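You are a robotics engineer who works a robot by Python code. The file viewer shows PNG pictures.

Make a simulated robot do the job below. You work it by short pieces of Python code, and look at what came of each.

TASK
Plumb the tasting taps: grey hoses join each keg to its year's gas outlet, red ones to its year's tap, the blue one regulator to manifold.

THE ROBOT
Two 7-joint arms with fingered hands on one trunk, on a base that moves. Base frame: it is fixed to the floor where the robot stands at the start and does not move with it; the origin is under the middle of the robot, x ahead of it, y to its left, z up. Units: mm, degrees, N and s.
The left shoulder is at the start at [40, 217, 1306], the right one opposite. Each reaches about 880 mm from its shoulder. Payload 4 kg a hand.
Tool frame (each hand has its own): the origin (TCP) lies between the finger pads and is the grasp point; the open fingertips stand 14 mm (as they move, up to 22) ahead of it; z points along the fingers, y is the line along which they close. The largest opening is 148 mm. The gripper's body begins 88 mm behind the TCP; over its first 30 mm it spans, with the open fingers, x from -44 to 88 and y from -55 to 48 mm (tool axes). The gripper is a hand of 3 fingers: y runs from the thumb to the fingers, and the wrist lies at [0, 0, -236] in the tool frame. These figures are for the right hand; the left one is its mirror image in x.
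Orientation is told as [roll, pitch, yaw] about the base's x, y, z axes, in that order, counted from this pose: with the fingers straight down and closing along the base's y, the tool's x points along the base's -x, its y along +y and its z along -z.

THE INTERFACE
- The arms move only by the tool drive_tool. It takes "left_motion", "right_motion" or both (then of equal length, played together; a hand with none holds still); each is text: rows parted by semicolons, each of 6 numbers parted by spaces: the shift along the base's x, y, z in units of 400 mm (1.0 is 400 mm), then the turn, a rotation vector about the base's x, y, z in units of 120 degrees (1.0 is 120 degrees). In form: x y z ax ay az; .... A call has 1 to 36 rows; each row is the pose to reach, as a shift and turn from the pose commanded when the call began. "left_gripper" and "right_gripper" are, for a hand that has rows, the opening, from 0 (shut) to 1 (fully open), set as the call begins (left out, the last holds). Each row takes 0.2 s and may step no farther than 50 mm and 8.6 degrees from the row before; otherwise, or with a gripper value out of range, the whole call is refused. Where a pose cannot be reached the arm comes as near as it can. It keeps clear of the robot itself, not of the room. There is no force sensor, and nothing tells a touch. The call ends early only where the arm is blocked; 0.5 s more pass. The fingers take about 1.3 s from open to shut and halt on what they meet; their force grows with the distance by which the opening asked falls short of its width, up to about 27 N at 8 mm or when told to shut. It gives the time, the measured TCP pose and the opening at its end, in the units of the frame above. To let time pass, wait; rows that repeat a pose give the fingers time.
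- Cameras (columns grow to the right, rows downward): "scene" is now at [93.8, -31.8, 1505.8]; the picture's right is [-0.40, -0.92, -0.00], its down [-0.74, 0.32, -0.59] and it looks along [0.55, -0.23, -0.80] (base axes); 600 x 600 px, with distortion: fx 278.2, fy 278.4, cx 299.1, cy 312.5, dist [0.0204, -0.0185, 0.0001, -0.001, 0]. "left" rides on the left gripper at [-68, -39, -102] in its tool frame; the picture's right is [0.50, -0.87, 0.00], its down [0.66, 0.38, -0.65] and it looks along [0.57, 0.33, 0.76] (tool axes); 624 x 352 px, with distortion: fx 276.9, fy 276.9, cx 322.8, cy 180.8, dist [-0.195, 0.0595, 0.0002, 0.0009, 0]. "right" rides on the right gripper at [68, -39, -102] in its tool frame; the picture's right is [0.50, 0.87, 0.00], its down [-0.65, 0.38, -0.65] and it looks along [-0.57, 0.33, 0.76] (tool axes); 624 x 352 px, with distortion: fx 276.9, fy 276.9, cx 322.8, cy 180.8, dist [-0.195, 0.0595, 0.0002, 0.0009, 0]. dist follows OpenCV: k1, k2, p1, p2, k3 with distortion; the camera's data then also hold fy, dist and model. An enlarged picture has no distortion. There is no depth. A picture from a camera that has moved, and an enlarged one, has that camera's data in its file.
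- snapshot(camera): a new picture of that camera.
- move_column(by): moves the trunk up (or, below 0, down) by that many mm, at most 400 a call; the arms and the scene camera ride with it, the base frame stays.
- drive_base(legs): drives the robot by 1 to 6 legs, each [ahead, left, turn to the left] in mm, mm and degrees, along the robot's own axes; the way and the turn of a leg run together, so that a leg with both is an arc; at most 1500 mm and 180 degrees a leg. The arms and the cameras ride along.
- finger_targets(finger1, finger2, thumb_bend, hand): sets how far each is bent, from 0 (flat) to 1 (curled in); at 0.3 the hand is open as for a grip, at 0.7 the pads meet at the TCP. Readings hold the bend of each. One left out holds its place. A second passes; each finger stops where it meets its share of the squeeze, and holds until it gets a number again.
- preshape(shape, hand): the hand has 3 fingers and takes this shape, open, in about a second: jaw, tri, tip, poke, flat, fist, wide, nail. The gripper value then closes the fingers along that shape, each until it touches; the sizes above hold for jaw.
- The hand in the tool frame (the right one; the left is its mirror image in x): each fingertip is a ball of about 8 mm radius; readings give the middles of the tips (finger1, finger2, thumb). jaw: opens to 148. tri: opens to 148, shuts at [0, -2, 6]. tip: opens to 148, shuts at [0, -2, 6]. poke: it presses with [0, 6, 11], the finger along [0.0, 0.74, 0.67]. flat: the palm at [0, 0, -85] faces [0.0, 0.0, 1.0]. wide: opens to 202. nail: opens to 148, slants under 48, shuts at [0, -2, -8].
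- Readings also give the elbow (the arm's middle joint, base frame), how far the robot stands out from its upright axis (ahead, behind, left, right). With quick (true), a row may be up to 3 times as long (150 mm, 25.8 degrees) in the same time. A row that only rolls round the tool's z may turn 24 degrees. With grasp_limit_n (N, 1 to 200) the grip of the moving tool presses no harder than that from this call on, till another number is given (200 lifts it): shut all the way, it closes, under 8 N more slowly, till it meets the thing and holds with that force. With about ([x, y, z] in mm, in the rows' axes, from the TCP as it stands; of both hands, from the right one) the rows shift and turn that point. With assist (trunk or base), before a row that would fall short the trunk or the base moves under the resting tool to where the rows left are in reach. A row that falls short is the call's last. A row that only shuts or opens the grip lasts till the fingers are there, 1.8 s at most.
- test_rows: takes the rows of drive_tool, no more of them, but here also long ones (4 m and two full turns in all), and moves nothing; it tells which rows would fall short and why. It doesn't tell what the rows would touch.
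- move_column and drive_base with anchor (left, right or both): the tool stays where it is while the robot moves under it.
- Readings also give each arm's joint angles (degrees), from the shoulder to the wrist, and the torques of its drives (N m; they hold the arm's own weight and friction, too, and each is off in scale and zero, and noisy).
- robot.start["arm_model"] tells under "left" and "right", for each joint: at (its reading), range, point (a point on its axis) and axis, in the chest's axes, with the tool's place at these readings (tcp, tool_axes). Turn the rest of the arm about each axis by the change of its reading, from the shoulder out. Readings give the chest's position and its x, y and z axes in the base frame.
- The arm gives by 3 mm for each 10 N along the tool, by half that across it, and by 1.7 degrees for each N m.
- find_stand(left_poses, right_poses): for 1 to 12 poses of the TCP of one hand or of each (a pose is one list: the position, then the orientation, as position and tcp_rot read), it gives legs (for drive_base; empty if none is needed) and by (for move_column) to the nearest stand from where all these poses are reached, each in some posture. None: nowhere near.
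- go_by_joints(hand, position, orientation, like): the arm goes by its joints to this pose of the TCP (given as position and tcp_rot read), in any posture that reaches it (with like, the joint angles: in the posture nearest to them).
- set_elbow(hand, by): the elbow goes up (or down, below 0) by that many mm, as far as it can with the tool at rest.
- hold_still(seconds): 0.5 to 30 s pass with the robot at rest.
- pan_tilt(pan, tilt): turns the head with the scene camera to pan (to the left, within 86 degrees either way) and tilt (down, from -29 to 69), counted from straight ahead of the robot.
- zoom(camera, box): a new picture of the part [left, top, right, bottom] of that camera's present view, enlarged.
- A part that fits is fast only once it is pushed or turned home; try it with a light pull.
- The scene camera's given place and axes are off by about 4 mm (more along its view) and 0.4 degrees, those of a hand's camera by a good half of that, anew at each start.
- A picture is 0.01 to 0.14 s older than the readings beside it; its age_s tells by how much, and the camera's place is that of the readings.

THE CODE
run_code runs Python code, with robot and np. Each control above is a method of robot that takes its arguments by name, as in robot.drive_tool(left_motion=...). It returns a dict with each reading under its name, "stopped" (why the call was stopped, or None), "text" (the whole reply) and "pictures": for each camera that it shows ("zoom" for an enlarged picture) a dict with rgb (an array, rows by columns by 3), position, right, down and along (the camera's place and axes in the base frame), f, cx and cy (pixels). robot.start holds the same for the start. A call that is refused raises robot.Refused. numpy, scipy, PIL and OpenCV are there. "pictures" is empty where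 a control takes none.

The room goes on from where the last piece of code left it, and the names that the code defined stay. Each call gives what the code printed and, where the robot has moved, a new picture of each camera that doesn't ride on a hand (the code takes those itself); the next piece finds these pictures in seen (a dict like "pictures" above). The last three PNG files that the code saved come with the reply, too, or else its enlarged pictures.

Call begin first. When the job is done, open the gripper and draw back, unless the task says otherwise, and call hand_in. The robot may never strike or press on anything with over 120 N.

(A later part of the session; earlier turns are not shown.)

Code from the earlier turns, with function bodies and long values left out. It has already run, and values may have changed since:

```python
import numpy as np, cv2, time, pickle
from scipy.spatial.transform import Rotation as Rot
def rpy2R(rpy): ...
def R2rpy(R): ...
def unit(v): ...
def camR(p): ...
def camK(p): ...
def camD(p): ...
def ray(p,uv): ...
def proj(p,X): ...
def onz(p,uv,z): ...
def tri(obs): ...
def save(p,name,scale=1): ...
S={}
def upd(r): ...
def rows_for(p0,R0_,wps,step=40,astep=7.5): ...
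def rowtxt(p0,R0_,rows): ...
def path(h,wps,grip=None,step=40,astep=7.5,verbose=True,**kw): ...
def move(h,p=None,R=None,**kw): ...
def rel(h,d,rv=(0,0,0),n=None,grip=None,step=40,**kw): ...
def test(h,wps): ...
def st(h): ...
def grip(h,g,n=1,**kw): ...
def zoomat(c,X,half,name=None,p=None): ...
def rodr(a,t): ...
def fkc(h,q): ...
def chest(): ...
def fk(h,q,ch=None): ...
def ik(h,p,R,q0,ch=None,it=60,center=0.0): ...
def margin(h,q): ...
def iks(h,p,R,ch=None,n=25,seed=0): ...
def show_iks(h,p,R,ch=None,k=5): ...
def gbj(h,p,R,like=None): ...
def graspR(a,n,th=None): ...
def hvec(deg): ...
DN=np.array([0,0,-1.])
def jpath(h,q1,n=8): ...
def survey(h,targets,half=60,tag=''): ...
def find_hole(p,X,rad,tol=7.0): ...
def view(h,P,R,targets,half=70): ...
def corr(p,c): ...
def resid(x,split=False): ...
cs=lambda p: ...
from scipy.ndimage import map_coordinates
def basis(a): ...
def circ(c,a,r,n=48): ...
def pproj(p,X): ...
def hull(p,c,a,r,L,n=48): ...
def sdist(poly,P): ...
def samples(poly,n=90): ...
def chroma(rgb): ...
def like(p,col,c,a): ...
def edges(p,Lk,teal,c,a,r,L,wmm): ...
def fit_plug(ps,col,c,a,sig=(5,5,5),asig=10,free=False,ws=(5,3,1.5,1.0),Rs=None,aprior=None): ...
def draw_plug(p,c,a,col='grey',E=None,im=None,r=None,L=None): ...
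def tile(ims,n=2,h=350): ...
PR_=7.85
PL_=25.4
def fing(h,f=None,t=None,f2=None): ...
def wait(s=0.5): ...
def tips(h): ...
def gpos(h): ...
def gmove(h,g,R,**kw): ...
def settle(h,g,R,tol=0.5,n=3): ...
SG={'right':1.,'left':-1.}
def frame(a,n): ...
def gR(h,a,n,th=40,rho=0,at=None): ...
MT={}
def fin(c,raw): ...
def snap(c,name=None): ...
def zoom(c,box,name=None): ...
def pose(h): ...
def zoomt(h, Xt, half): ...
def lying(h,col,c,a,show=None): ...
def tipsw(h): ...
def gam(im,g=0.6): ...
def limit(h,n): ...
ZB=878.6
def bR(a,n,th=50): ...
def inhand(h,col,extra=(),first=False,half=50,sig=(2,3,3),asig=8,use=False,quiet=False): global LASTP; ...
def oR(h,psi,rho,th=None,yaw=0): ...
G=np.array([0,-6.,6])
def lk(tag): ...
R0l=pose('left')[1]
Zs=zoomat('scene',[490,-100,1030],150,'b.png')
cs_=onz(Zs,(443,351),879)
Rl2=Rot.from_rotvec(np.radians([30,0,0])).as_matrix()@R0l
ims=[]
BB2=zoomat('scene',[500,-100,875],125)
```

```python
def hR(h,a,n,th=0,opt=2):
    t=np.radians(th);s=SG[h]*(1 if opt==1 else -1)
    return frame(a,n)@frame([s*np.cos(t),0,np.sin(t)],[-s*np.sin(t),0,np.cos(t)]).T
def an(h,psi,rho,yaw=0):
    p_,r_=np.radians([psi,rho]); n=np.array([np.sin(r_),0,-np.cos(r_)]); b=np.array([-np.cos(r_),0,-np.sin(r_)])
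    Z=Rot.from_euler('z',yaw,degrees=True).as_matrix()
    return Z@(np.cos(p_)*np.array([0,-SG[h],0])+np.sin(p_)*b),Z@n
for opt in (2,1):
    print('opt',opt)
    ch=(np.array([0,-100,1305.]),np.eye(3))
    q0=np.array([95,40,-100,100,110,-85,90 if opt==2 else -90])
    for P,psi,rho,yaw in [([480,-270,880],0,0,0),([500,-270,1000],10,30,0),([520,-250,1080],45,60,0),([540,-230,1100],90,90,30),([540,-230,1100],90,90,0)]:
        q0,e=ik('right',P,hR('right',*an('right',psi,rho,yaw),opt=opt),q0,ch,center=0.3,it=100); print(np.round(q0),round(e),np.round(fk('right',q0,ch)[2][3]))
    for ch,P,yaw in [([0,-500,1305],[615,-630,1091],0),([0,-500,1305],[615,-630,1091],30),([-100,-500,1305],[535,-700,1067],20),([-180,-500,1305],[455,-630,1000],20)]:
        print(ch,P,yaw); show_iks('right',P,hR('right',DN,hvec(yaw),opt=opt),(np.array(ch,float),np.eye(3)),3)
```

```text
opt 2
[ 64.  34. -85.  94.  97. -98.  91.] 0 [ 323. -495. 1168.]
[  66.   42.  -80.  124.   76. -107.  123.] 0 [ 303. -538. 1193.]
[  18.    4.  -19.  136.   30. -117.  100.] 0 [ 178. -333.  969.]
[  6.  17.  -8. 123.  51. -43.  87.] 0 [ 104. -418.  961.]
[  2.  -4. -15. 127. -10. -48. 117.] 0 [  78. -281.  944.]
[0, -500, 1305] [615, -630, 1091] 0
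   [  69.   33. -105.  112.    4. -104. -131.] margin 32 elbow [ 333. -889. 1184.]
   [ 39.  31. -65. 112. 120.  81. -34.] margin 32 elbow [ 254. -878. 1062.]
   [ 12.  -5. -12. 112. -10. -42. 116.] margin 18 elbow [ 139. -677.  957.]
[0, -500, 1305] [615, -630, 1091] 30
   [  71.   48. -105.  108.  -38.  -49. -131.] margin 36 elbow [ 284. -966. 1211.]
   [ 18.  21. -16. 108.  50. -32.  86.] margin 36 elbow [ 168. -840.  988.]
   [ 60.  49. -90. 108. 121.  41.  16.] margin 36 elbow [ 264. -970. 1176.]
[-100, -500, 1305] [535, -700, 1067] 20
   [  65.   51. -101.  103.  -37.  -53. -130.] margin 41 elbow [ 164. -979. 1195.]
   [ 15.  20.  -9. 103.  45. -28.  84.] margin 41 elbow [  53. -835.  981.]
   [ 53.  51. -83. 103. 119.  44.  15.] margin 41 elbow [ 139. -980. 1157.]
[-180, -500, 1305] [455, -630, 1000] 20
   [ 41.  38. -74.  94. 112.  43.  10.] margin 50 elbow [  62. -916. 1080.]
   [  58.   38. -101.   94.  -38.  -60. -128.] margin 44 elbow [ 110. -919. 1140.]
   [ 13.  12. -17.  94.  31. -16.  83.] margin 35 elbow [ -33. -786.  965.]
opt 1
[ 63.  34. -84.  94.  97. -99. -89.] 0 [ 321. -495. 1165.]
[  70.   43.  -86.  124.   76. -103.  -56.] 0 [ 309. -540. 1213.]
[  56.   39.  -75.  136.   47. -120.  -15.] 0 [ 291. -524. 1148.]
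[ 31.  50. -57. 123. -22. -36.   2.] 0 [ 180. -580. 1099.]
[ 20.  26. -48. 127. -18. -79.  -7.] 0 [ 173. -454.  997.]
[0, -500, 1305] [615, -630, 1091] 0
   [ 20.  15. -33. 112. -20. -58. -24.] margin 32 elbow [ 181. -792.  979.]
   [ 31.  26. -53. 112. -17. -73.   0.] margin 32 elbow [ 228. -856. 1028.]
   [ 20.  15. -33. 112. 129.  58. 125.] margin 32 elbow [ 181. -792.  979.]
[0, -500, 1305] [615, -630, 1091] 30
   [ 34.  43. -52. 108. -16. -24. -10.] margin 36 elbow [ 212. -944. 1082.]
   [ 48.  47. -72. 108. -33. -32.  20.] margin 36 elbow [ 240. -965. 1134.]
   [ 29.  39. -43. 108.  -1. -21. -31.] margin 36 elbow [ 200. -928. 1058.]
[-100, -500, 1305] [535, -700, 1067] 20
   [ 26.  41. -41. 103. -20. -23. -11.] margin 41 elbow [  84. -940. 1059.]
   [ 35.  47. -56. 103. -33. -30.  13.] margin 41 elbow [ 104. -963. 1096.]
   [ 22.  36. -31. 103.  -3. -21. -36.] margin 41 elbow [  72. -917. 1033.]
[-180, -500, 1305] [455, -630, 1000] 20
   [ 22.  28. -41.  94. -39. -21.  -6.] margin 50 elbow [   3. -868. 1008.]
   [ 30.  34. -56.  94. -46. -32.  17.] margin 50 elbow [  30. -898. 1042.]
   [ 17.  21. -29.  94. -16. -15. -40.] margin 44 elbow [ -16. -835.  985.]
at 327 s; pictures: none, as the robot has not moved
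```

```python
COL=8.0
def hose_dir(p,col,c,a,dz=-0.09,span=70):
    Lk,teal=like(p,col,c,a); J=c-a*(PL_/2+COL); best=[]
    a0=np.arctan2(-a[1],-a[0]); s=np.arange(4,46,1.0)
    for da in np.arange(-span,span+.1,0.5):
        t=a0+np.radians(da); d=unit([np.cos(t),np.sin(t),dz]); X=J+np.outer(s,d)
        w=unit(np.cross(d,J+25*d-p['position'])); v=[];ok=np.ones(len(s),bool)
        for o in (-4.2,-2,0,2,4.2):
            q=pproj(p,X+w*o); x=map_coordinates(Lk,[q[:,1],q[:,0]],order=1,cval=np.nan); v.append(x)
            ok&=~np.isnan(x)&(map_coordinates(teal,[q[:,1],q[:,0]],order=1)<0.5)
        if ok.sum()<8: continue
        v=np.array(v)[:,ok]; best.append((((v[1]+v[2]+v[3])/3-(v[0]+v[4])/2).sum()/(ok.sum()+5),da,d))
    sc=np.array([b[0] for b in best]); i=sc.argmax(); m=(sc>0.9*sc[i])&(np.abs(np.array([b[1] for b in best])-best[i][1])<8)
    d=unit(np.mean([b[2] for b,k in zip(best,m) if k],0))
    return J,d,sc[i]
def line(im,p,A,B,colr=(255,255,0)):
    q=np.round(pproj(p,np.array([A,B]))*16).astype(int); cv2.line(im,tuple(q[0]),tuple(q[1]),colr,1,cv2.LINE_AA,4); return im
def lookend(h,col,c,a,half=62):
    P,R_=pose(h); V=zoomt(h,R_.T@(c-a*20-P),half)
    f=fit_plug([V],col,[c[0],c[1],ZB],a,sig=(5,5,0.7),aprior=(np.array([0,0,1.]),2.0),ws=(7,5,3,1.5,1))
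    J,d,sc=hose_dir(V,col,f['c'],f['a'])
    print('plug',f['c'],f['a'],f['info'],'J',J,'d',d,'score %.2f'%sc)
    im=draw_plug(V,f['c'],f['a'],col,f['E'][0],im=gam(V['rgb'],0.8)); line(im,V,J,J+45*d)
    return f['c'],f['a'],J,d,im
ZB=878.2
c=onz(BB2,(105,330),ZB); c1=onz(BB2,(84,333),ZB); c2=onz(BB2,(150,324),875); a=unit((c1-c)*[1,1,0]); print(c,a,c2)
G=np.array([0,-2.5,6.])
R=hR('left',a,DN); P=c-a*46
path('left',[(np.array([465,100,1000]),rpy2R([0,0,180])),(P+[0,0,100],R),(P+[0,0,45]-R@G,R)],grip=0.45); wait(); st('left')
c,a,J,d,im=lookend('left','grey',c,a)
save(tile([im,snap('left')['rgb']]),'a.png')
```

```text
[464.84 110.29 878.2 ] [-0.15  0.99 -0.  ] [473.16  63.48 875.  ]
left at [474.5  61.5 932.2] rpy [ -0.3   0.2 -81.3] err [ 0.47 -3.65  3.  ] 0.5 gap 66.3
left [474.4  61.3 932. ] [ -0.3   0.1 -81.3] gap 66.3 q [85.7, 34.8, -110.3, 102.8, 104.4, -81.5, 103.0] elbow [357.8, 292.7, 1273.6]
plug [466.01 111.49 877.81] [-0.23  0.97 -0.02] [(66, 0.09)] J [470.76  91.35 878.29] d [ 0.13 -0.99 -0.09] score 0.88
at 333 s; pictures: scene, a.png
```

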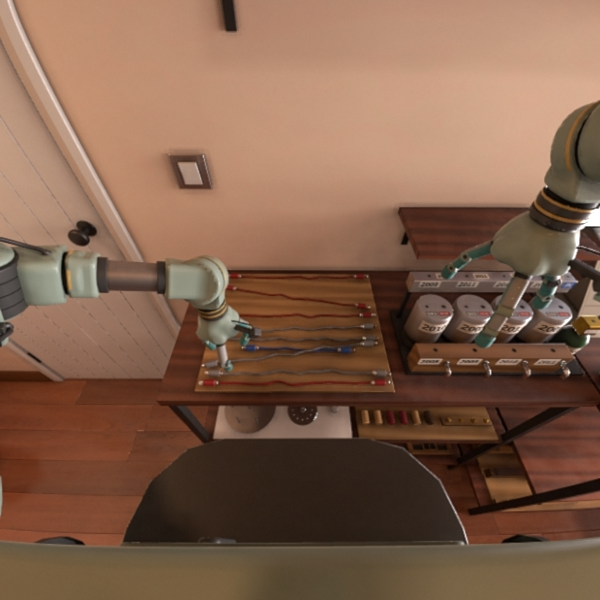

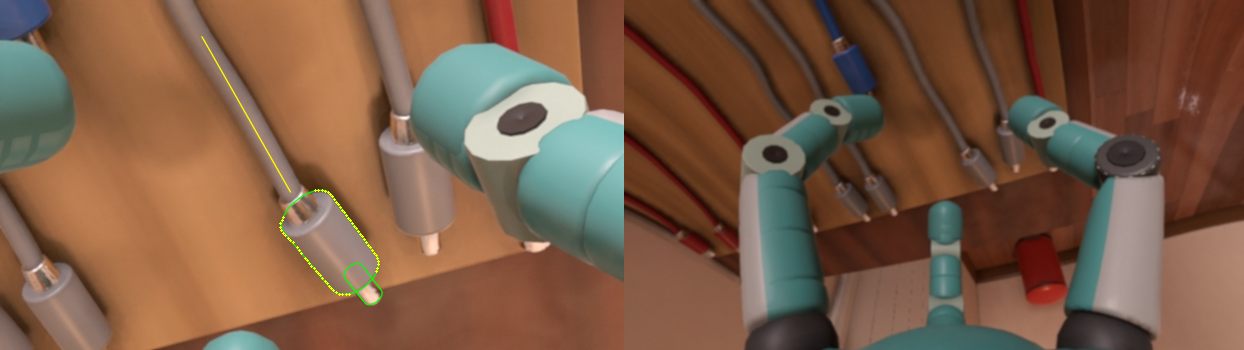

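```python
G=np.array([0,-4.5,6.])
ah=-unit(d*[1,1,0]); R=hR('left',ah,DN); g=J+18*d; g[2]=878.8
gmove('left',g+[0,0,14],R,step=12,grip=0.17); wait(); V1=zoomt('left',G,50); e=gpos('left')-g; print(e)
rel('left',[-e[0]*0.6,-e[1]*0.6,-e[2]],n=4); wait(); V2=zoomt('left',G,70); print(gpos('left')-g,tips('left').ravel(),tipsw('left')[:,2])
grip('left',0,3); wait(0.5); V3=zoomt('left',G,70); print(gpos('left')-g,tips('left').ravel(),S['left_finger_gap'])
rel('left',[0,0,15],n=4); wait(); V4=zoomt('left',G,70); print(gpos('left')-g,tips('left').ravel(),S['left_finger_gap'])
save(tile([gam(V['rgb']) for V in (V2,V3,V4)]+[zoomat('scene',g,40)['rgb']]),'a.png')
```

```text
left at [477.1  75.  900. ] rpy [ -0.1  -0.4 -82.4] err [-0.4   0.86  1.2 ] 0.5 gap 25.8
[ 0.29  2.09 13.84]
[-0.4  -0.53  2.07] [-17.8   9.6   5.9  18.4   9.8   5.4   0.4 -21.    6.5] [881.07 881.35 880.38]
[-0.5  0.   2.8] [-4.1  2.2  5.9  4.2  3.8  6.4  1.  -3.9  5.7] 0.0
[-0.   -0.42 16.39] [-2.9  2.9  6.7  4.2  3.8  6.4  1.  -3.9  5.7] 0.0
at 342 s; pictures: scene, a.png
```

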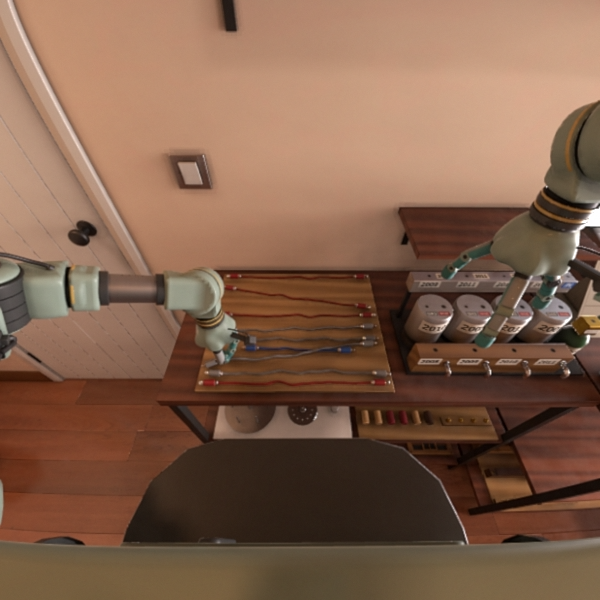

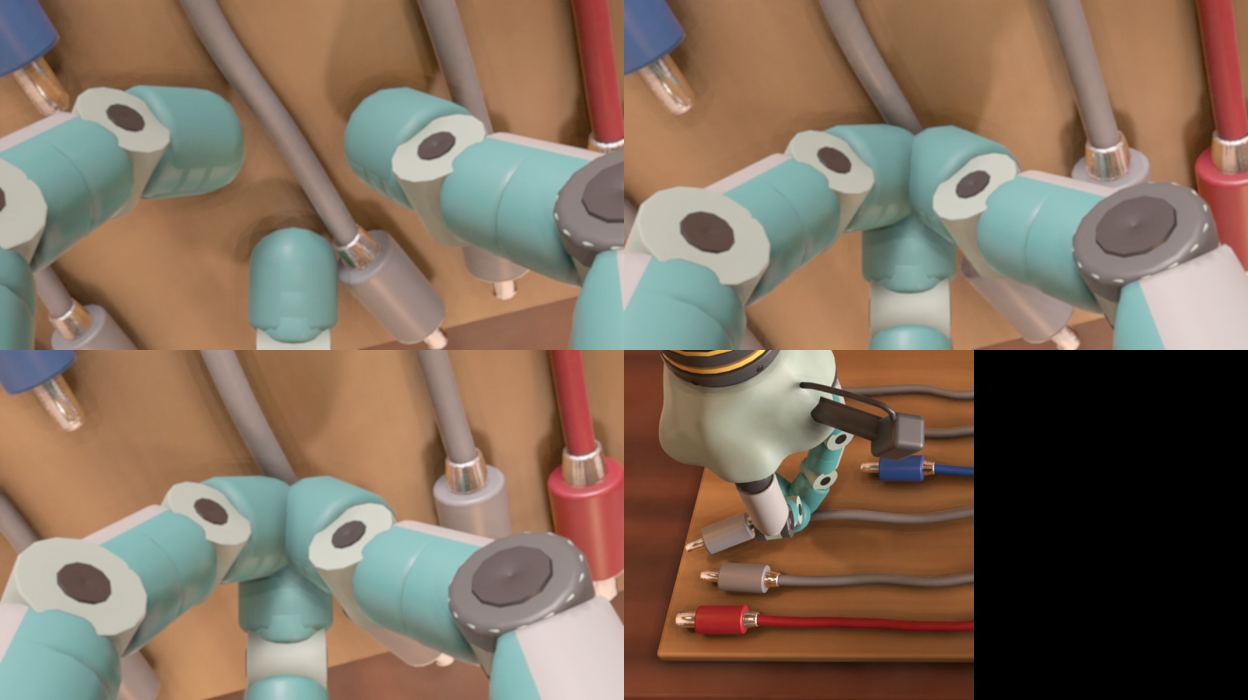

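```python
rel('left',[0,0,20],grip=0.45); wait()
c,a,J,d,im=lookend('left','grey',c,a); ims=[im]
ah=-unit(d*[1,1,0]); R=hR('left',ah,DN); g=J+16*d; g[2]=877.3
gmove('left',g+[0,0,14],R,step=12,grip=0.15); wait(); V1=zoomt('left',G,50); e=gpos('left')-g; print(e)
rel('left',[-e[0]*0.6,-e[1]*0.6,-e[2]-1],n=4); wait(); V2=zoomt('left',G,70); print(gpos('left')-g,tips('left').ravel(),tipsw('left')[:,2])
e=gpos('left')-g
if e[2]>0.8:
    rel('left',[0,0,-e[2]],n=1); wait(); V2=zoomt('left',G,70); print(gpos('left')-g,tips('left').ravel(),tipsw('left')[:,2])
grip('left',0,3); wait(0.5); V3=zoomt('left',G,70); print(gpos('left')-g,tips('left').ravel(),S['left_finger_gap'])
rel('left',[0,0,15],n=4); wait(); V4=zoomt('left',G,70); print(gpos('left')-g,tips('left').ravel(),S['left_finger_gap'])
save(tile(ims+[gam(V['rgb']) for V in (V2,V3,V4)]+[zoomat('scene',g,40)['rgb']]),'a.png')
```

```text
plug [468.39 114.55 878.11] [-0.25  0.97 -0.02] [(58, 0.06)] J [473.49  94.5  878.6 ] d [ 0.16 -0.98 -0.09] score 0.89
left at [480.4  77.5 896. ] rpy [ -0.1   0.1 -80.7] err [-0.17 -2.03 -1.3 ] 0.3 gap 23.0
[-1.12 -1.62 12.98]
[2.24 0.49 0.61] [-17.2  10.6   6.3  16.1  10.1   5.6   0.1 -18.6   6.1] [877.53 878.38 877.81]
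[ 0.77 -0.89  2.45] [-6.1  6.2  7.3  6.1  2.2  6.7  0.1 -8.9  7. ] 0.1
[ 0.88  0.2  14.41] [ 0.9  5.4  2.9  7.   1.4  5.8  0.  -4.8  5. ] 0.1
at 351 s; pictures: scene, a.png
```

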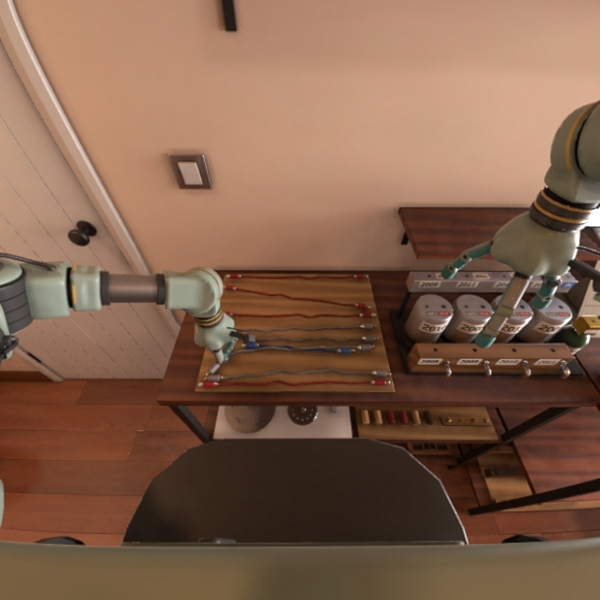

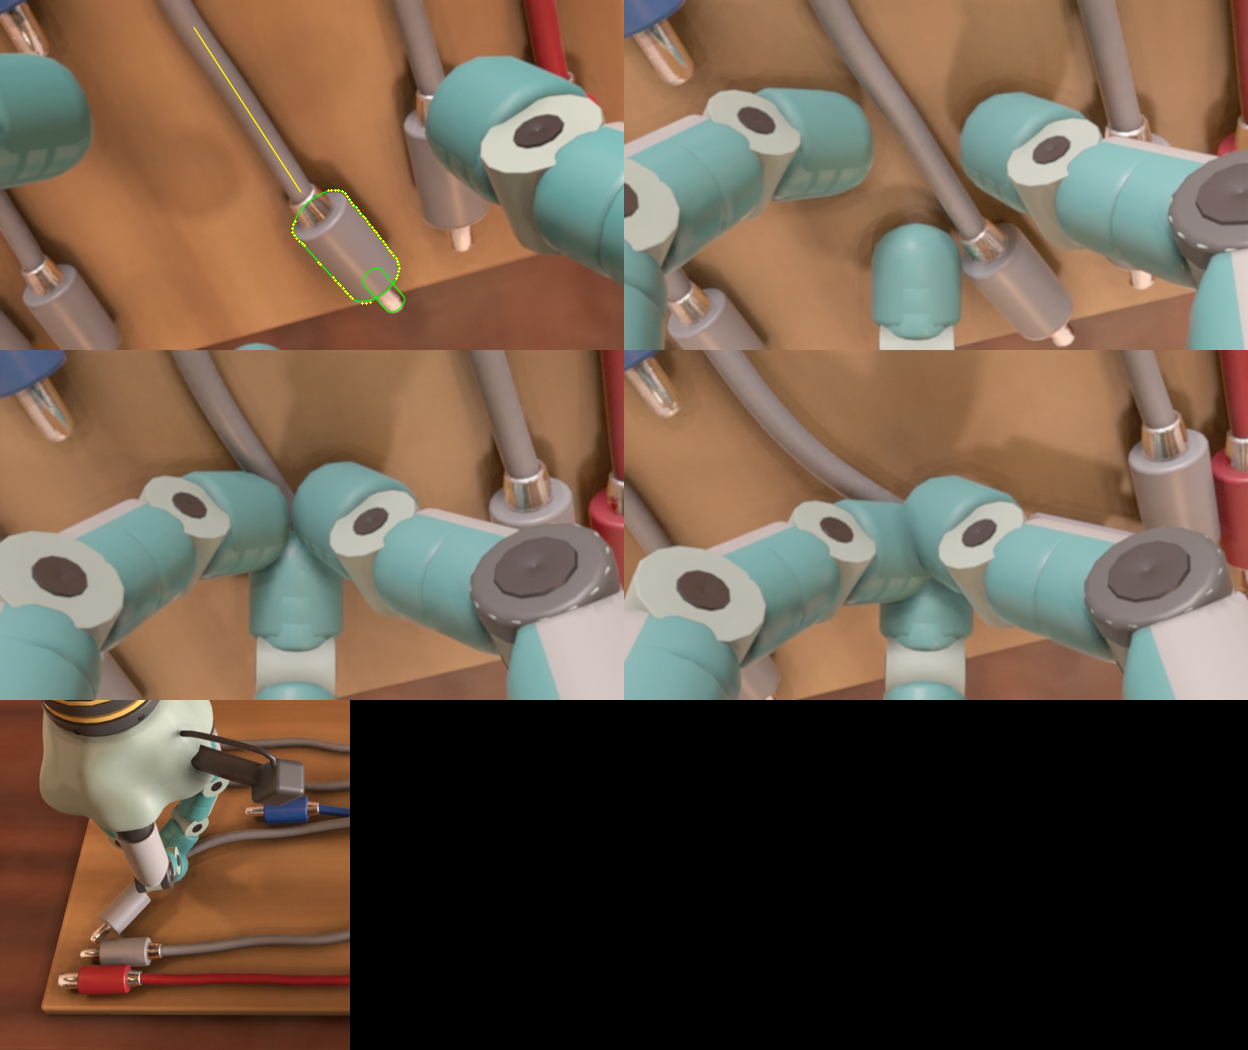

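```python
rel('left',[0,-10,50],n=6); wait(1); V4=zoomt('left',G,90); print(gpos('left')-g,tips('left').ravel(),S['left_finger_gap'])
save(tile([gam(V4['rgb']),zoomat('scene',gpos('left'),40)['rgb'],zoomat('right',gpos('left'),30)['rgb']]),'a.png')
```

```text
[-0.59 -9.35 63.82] [ 0.9  5.4  2.9  7.   1.4  5.8  0.  -4.8  5. ] 0.1
at 354 s; pictures: scene, a.png
```

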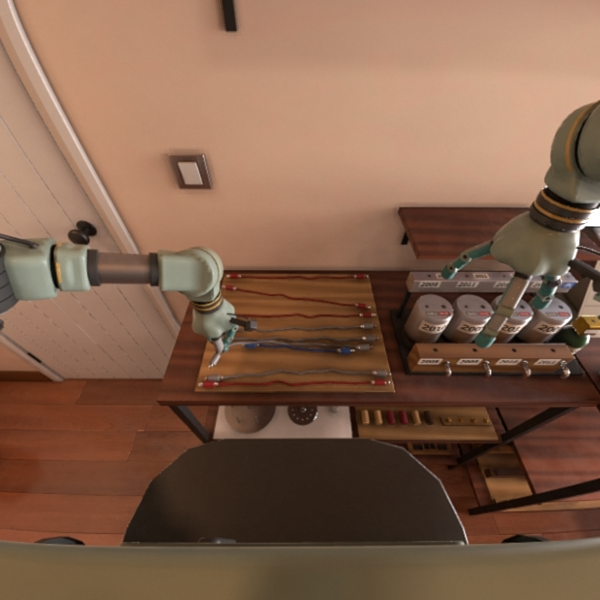

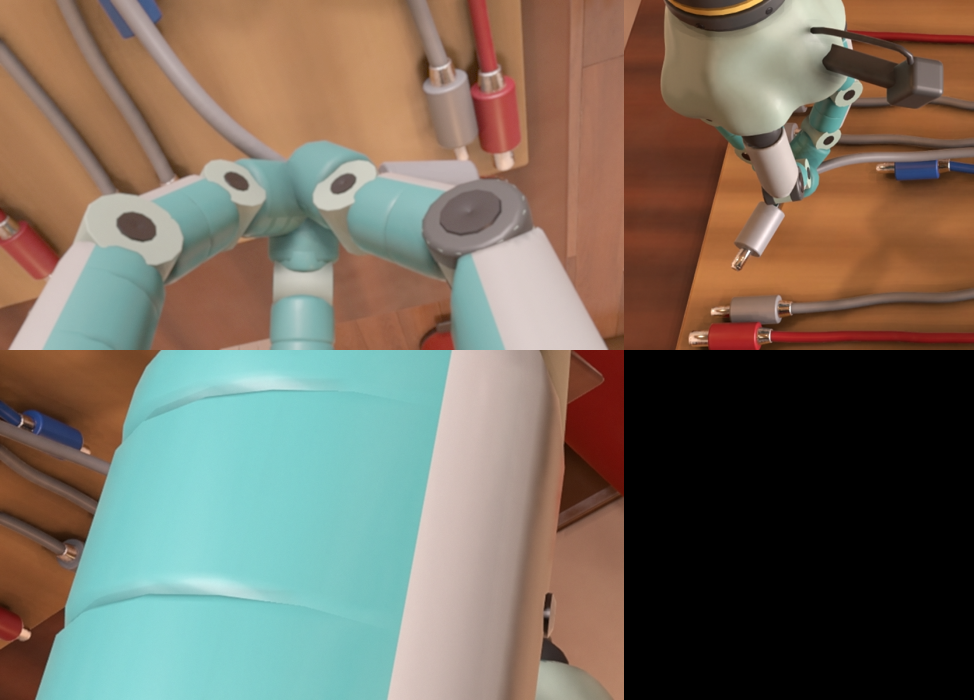

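```python
def look_pose(h,X,dist,az,el):
    al=np.array([np.cos(np.radians(el))*np.cos(np.radians(az)),np.cos(np.radians(el))*np.sin(np.radians(az)),-np.sin(np.radians(el))])
    rt=unit(np.cross([0,0,1.],al)); M=np.array([rt,np.cross(al,rt),al])
    R_=M.T@MT[h][1]; return np.array(X)-al*dist-R_@MT[h][0],R_
gl=gpos('left'); P,R_=look_pose('right',gl,380,75,22); print(P,R2rpy(R_))
print(test('right',[(np.array([420,-280,1130]),rpy2R([0,0,20])),(P,R_)]))
path('right',[(np.array([420,-280,1130]),rpy2R([0,0,20])),(P,R_)]); wait(); st('right')
p=snap('right'); V=zoomat('right',gl+[0,-30,-15],50,p=p); Zs=zoomat('scene',gl,40)
save(tile([p['rgb'],V['rgb']]),'a.png'); save(Zs,'b.png')
```

```text
[ 414.43 -158.63 1028.87] [ 14.42 -23.33  42.01]
every row is in reach
right fingertips at the last pose, as now bent (base frame): [[337.0, -171.0, 1001.0], [432.0, -84.0, 1057.0], [473.0, -208.0, 1001.0]]
right at [ 416.1 -157.6 1023.8] rpy [ 14.2 -23.5  42.5] err [ 1.67  1.03 -5.07] 0.5 gap 146.2
right [ 416.2 -157.5 1023.8] [ 14.2 -23.5  42.5] gap 146.2 q [73.7, 40.2, -84.3, 125.2, 94.7, -78.2, -29.3] elbow [321.4, -532.8, 1226.3]
at 358 s; pictures: scene, a.png, b.png
```

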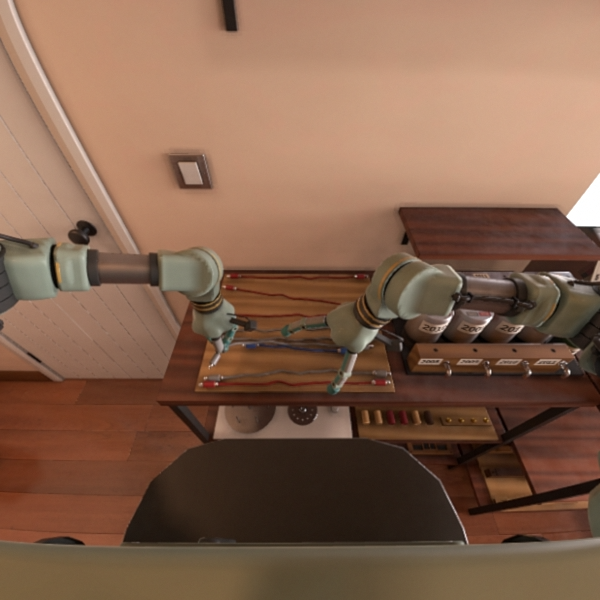

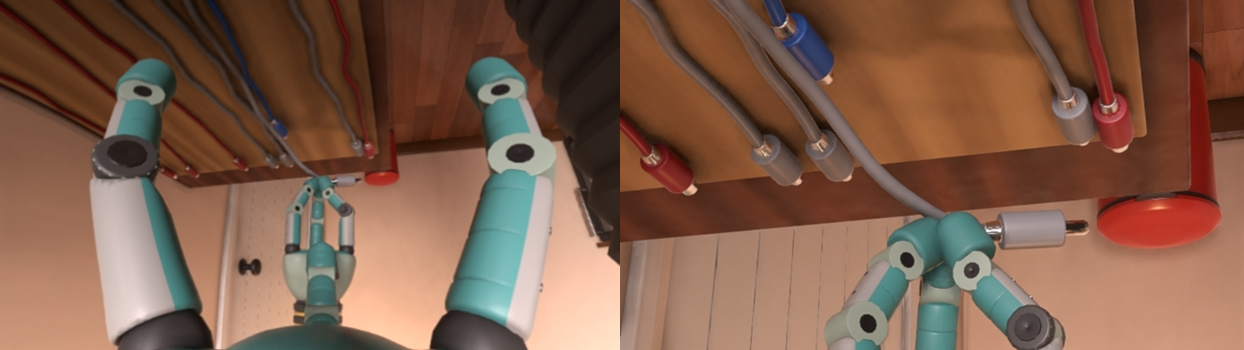

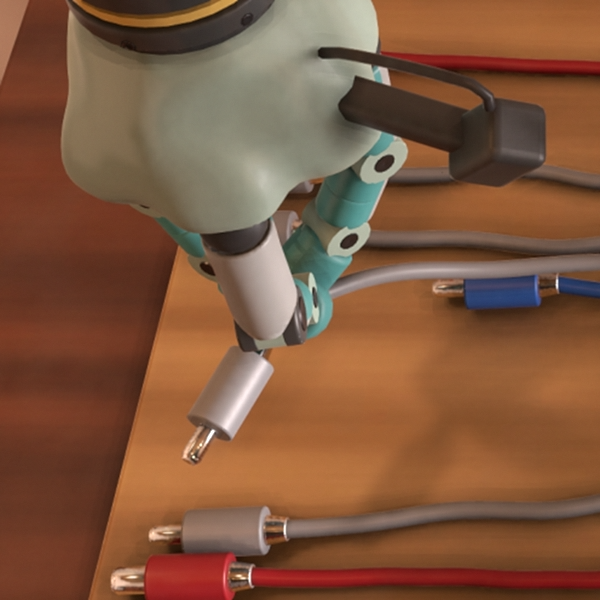

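```python
move('right',[400,-330,1130],[0,0,0],verbose=False)
rel('left',[-15,-15,70],n=6); wait()
BB3=zoomat('scene',[500,-100,900],130,'a.png')
Zs=zoomat('scene',[510,-270,878],40,'b.png')
```

```text
right at [ 397.5 -330.2 1132.3] rpy [ 0.1 -0.3 -0.2] err [-2.5 -0.2  2.3] 0.4 gap 146.2
at 363 s; pictures: scene, a.png, b.png
```

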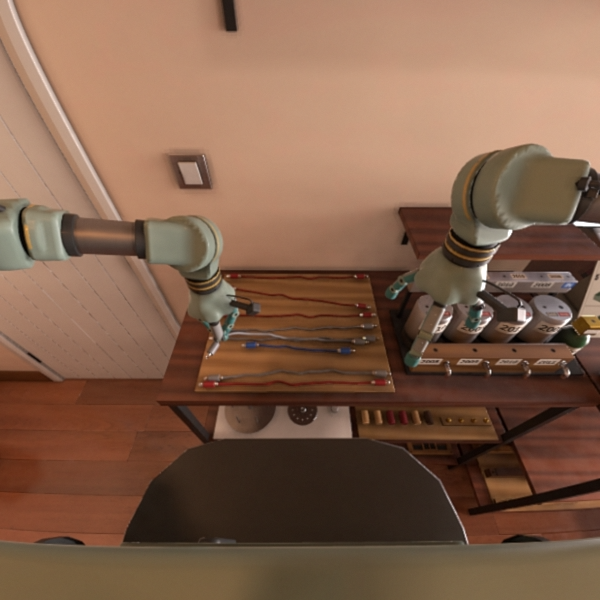

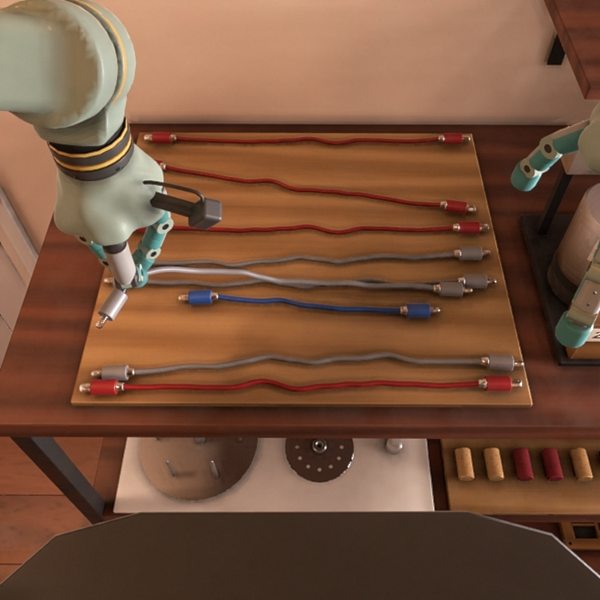

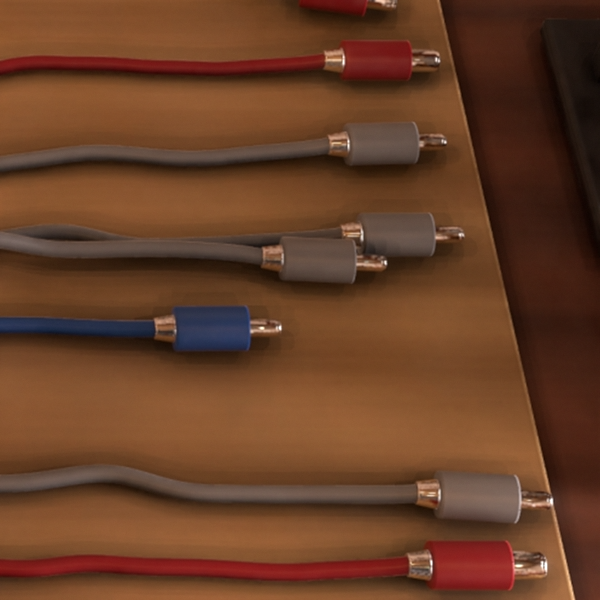

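```python
move('right',[380,-450,1160],[0,0,0],verbose=False)
Rl=pose('left')[1]
Rl2=Rot.from_rotvec(np.radians([0,-30,0])).as_matrix()@Rl
print(test('left',[(np.array([460,-30,1150]),Rl),(np.array([470,-80,1290]),Rl2)]))
move('left',[460,-30,1150],Rl,step=20); wait()
upd(robot.pan_tilt(pan=0,tilt=42))
ims=[zoomat('scene',[490,-120,1030],150)['rgb']]
move('left',[470,-70,1260],Rl2,step=20); wait(1); st('left')
ims.append(zoomat('scene',[490,-120,1060],150)['rgb'])
save(tile(ims,2,600),'a.png'); p=snap('right','b.png')
```

```text
every row is in reach
left fingertips at the last pose, as now bent (base frame): [[477.0, -78.0, 1290.0], [475.0, -72.0, 1285.0], [469.0, -80.0, 1283.0]]
left at [ 462.3  -30.3 1149.9] rpy [  0.    0.4 -80.7] err [ 2.3 -0.3 -0.1] 0.0 gap 0.1
left at [ 469.6  -70.8 1259.5] rpy [ 29.6  -4.5 -82. ] err [-0.4 -0.8 -0.5] 0.4 gap 0.1
left [ 471.6  -72.4 1258.4] [ 29.6  -4.5 -82. ] gap 0.1 q [128.8, 19.0, -104.1, 118.2, 119.4, -91.6, 135.0] elbow [325.1, 200.5, 1525.1]
at 373 s; pictures: scene, a.png, b.png
```

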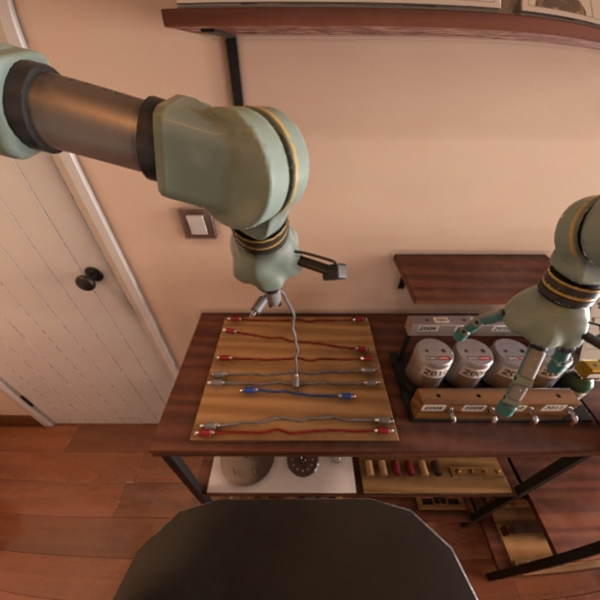

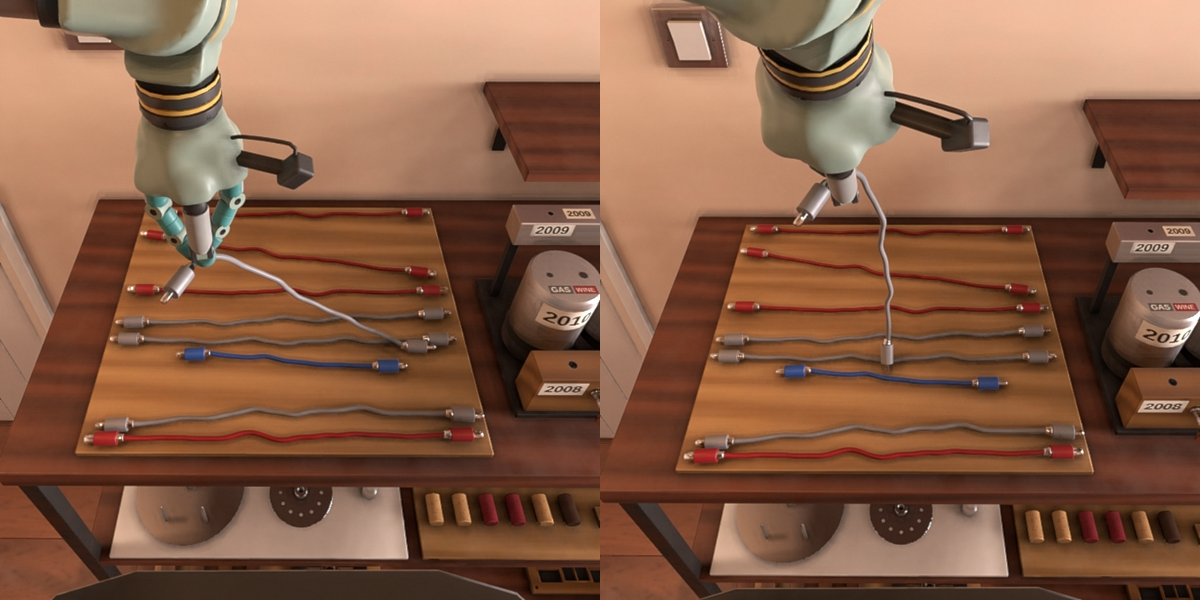

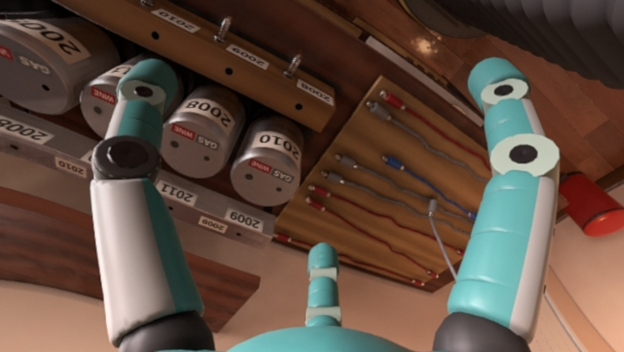

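```python
Rl3=Rot.from_rotvec(np.radians([0,-50,0])).as_matrix()@Rl
Rl3=Rot.from_euler('z',-25,degrees=True).as_matrix()@Rl3
print(test('left',[(np.array([500,-90,1380]),Rl3)]))
move('left',[500,-90,1380],Rl3,step=15,astep=4); wait(2); st('left')
upd(robot.pan_tilt(pan=0,tilt=38))
Zs=zoomat('scene',[520,-100,1010],50); p=snap('right'); Vr=zoomat('right',[520,-100,1010],60,p=p)
save(tile([Zs['rgb'],Vr['rgb']],2,600),'a.png')
```

```text
every row is in reach
left fingertips at the last pose, as now bent (base frame): [[502.0, -87.0, 1382.0], [505.0, -82.0, 1378.0], [498.0, -88.0, 1374.0]]
left at [ 497.6  -86.8 1380.9] rpy [  49.8   -6.6 -108.4] err [-2.4  3.2  0.9] 0.5 gap 0.1
left [ 497.4  -86.4 1380.7] [  49.8   -6.6 -108.3] gap 0.1 q [127.0, 29.6, -88.4, 119.3, 105.7, -87.6, 108.4] elbow [310.0, 265.7, 1511.0]
at 381 s; pictures: scene, a.png
```

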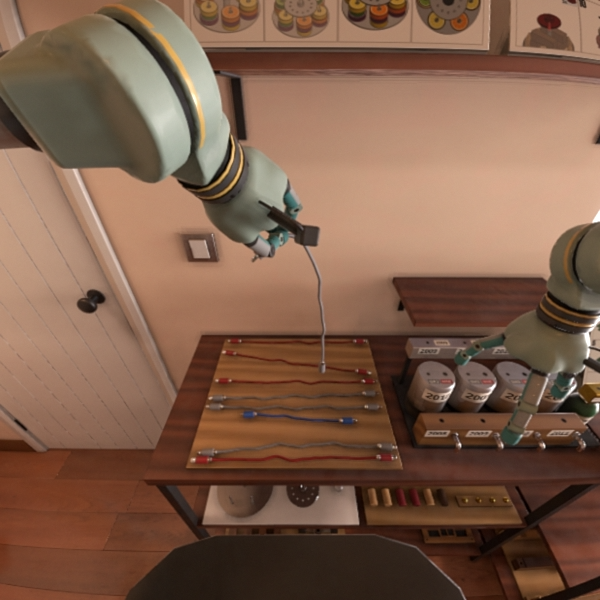

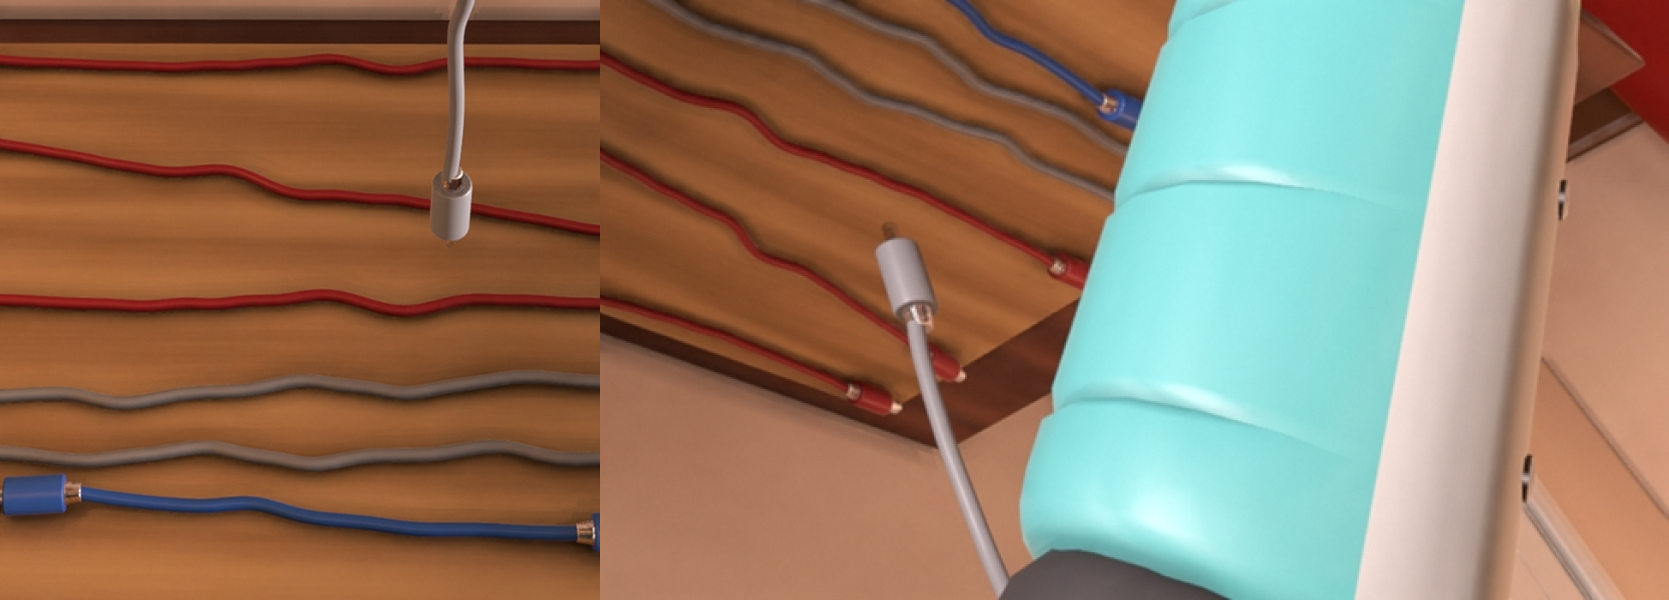

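```python
c,e=tri([(Zs,(451,208)),(Vr,(305/1.714,278/1.714))]); print(c,e)
f=fit_plug([Zs,Vr],'grey',c,DN); print(f['c'],f['a'],f['info']); c=f['c']
G=np.array([0,0,6.]); n=hvec(30); R=bR(DN,n,55)
wp=[(np.array([420,-330,1130]),rpy2R([10,0,-30])),(c-n*70+[0,0,30]-R@G,R),(c-n*35+[0,0,3]-R@G,R)]
print(test('right',wp))
path('right',wp,grip=0.4); wait(1); st('right')
V=zoomt('right',pose('right')[1].T@(c-pose('right')[0]),50); Zs=zoomat('scene',c,25)
f=fit_plug([V,Zs],'grey',c,DN); print(f['c'],f['a'],f['info']); c=f['c']
save(tile([draw_plug(V,f['c'],f['a'],'grey',f['E'][0]),draw_plug(Zs,f['c'],f['a'],'grey',f['E'][1])]),'a.png')
```

```text
[ 554.1  -160.47 1017.54] [3.44 3.44]
[ 551.58 -160.11 1027.47] [ 0.07 -0.01 -1.  ] [(65, 0.08), (36, 0.47)]
every row is in reach
right fingertips at the last pose, as now bent (base frame): [[513.0, -100.0, 1056.0], [584.0, -223.0, 1056.0], [461.0, -212.0, 985.0]]
right at [ 516.1 -182.9 1034. ] rpy [ 35.1   0.  -59.6] err [-2.19 -3.57 -1.38] 0.4 gap 58.5
right [ 516.6 -182.9 1036.1] [ 35.1   0.  -59.6] gap 58.5 q [84.4, 37.5, -98.6, 121.8, 69.2, -75.1, 84.9] elbow [338.3, -525.1, 1275.5]
[ 553.54 -158.98 1021.14] [-0.08 -0.02 -1.  ] [(27, 0.23), (21, 0.11)]
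at 390 s; pictures: scene, a.png
```

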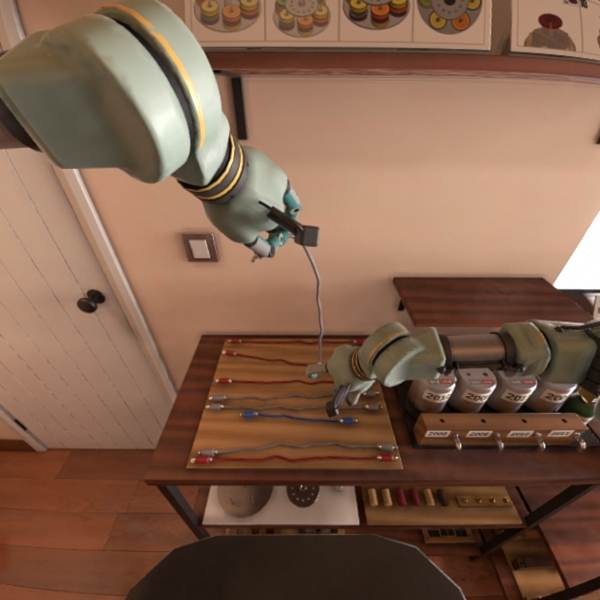

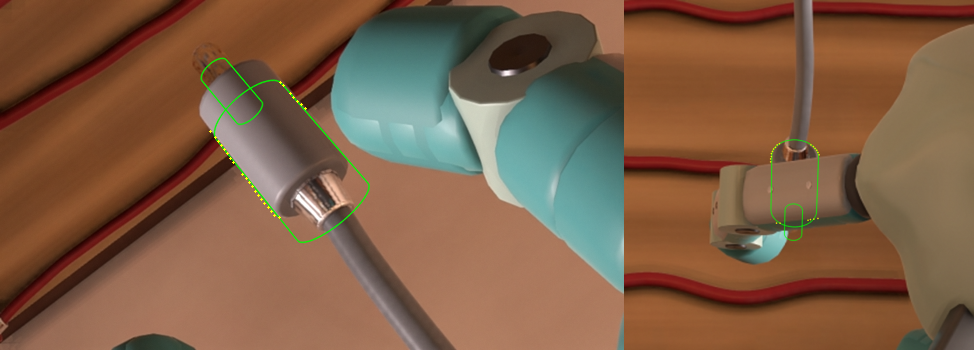

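```python
lib5 = r'''
def feats(p):
    if 'F' not in p:
        g=cv2.GaussianBlur(p['rgb'].astype(np.float32),(0,0),0.9)+5
        p['F']=np.dstack([np.log(g[...,0]/g[...,1])/0.10,np.log(g[...,2]/g[...,1])/0.10,np.log(g.mean(2))/0.22]).astype(np.float32)
        ch=p['F'][...,:2]*0.1
        p['teal']=cv2.dilate(((ch[...,0]<-0.10)&(ch[...,1]<0.22)&(ch[...,1]>-0.3)).astype(np.uint8),np.ones((3,3))).astype(np.float32)
    return p['F'],p['teal']
def like(p,col,c,a):
    F,teal=feats(p);ch=F[...,:2]*0.1
    m=np.zeros(teal.shape,np.uint8);cv2.fillConvexPoly(m,hull(p,c,a,7,24).astype(np.int32),1);m=(m>0)&(teal<0.5)
    if col=='red': L=np.clip((ch[...,0]-ch[...,1]*-1.2-0.45)/0.3,0,1)*np.clip((ch[...,0]-0.5)/0.2,0,1)
    elif col=='blue': L=np.clip((ch[...,1]-0.12)/0.2,0,1)
    else:
        m&=(ch[...,1]>-0.25)&(ch[...,0]<0.55)
        c0=np.median(ch[m],0) if m.sum()>10 else np.array([0.3,-0.1])
        d=np.hypot((ch[...,0]-c0[0])/0.17,(ch[...,1]-c0[1])/0.15);L=np.clip(1.7-d*0.9,0,1)
    return L.astype(np.float32),teal
def samp(I,X):
    return cv2.remap(I,X[...,0].astype(np.float32),X[...,1].astype(np.float32),cv2.INTER_LINEAR,borderMode=cv2.BORDER_REPLICATE)
def escore(p,Lk,c,a,r,L,wmm,n=90):
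    F,teal=feats(p);s=p['f']/((c-p['position'])@p['along']);P,N=samples(hull(p,c,a,r,L),n)
    w=max(2,wmm*s);k=max(2,int(0.45*s));t=np.arange(-int(w)-k,int(w)+k+1)
    X=P[:,None]+N[:,None]*t[None,:,None];V=samp(Lk,X);T=samp(teal,X);C=samp(F,X)
    j=np.arange(k,len(t)-k+1)
    def win(A):
        cs=np.concatenate([np.zeros_like(A[:,:1]),np.cumsum(A,1)],1);return (cs[:,j]-cs[:,j-k])/k,(cs[:,j+k]-cs[:,j])/k
    vi,vo=win(V);ti,to=win(T);ci,co=win(C)
    gm=np.linalg.norm(ci-co,axis=2)
    sc=np.clip(vi*1.4,0,1)*(0.55*(1-np.exp(-gm/1.5))+0.6*np.clip(vi-vo,0,1))*(ti+to<0.05)
    Hh,W=teal.shape;inb=(X[...,0]>0)&(X[...,1]>0)&(X[...,0]<W-1)&(X[...,1]<Hh-1);sc*=inb[:,j-k]&inb[:,j+k-1]
    pin=hull(p,c+a*(L/2+6),a,4.4,12,12);cl=hull(p,c-a*(L/2+10),a,5.0,20,12)
    sc*=((sdist(pin,P)>0)&(sdist(cl,P)>0))[:,None]
    return P,N,t[0]+j-0.5,sc,w,s,gm
def edges(p,Lk,teal,c,a,r,L,wmm):
    P,N,tt,sc,w,s,gm=escore(p,Lk,c,a,r,L,wmm);out=[]
    for i in range(len(P)):
        b=np.argmax(sc[i]-0.12*np.abs(tt)/w)
        if sc[i,b]<0.27: continue
        lo=max(0,b-2);g=gm[i,lo:b+3];b2=lo+np.argmax(g);e=tt[b2]
        if 0<b2<len(tt)-1:
            y0,y1,y2=gm[i,b2-1:b2+2];den=y0-2*y1+y2
            if den<0: e+=np.clip(0.5*(y0-y2)/den,-.5,.5)
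        out.append(P[i]+N[i]*e)
    return np.array(out).reshape(-1,2),s
def coarse(p,col,c,a,rng=10,step=1.5,plane=None):
    v=unit(c-p['position']);u1=unit(a-v*(a@v));u2=np.cross(v,u1)
    if plane is not None: u1=u1-v*(u1@plane)/(v@plane);u2=u2-v*(u2@plane)/(v@plane)
    Lk,_=like(p,col,c,a);best=(-1,c)
    for i in np.arange(-rng,rng+.1,step):
        for j in np.arange(-rng,rng+.1,step):
            cc=c+i*u1+j*u2;sc=escore(p,Lk,cc,a,PR_,PL_,step*0.6,48)[3].max(1).sum()-0.01*(i*i+j*j)
            if sc>best[0]: best=(sc,cc)
    return best[1]
'''
open('lib5.py','w').write(lib5); exec(lib5)
ims=[]
for i in range(3):
    wait(0.7); V=zoomt('right',pose('right')[1].T@(c-pose('right')[0]),50); t0=time.time()
    c=coarse(V,'grey',c,DN); f=fit_plug([V],'grey',c,DN,ws=(2.5,1.5,1)); print(f['c'],f['a'],f['info'],time.time()-t0); c=f['c']
    ims.append(draw_plug(V,f['c'],f['a'],'grey',f['E'][0]))
save(tile(ims),'a.png')
```

```text
[ 553.31 -159.65 1017.38] [ 0.16 -0.01 -0.99] [(44, 0.04)] 0.9341723918914795
[ 552.94 -159.4  1017.19] [ 0.15 -0.01 -0.99] [(46, 0.04)] 1.1198668479919434
[ 552.91 -159.52 1016.92] [ 0.14 -0.01 -0.99] [(46, 0.04)] 1.0825183391571045
at 394 s; pictures: scene, a.png
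```

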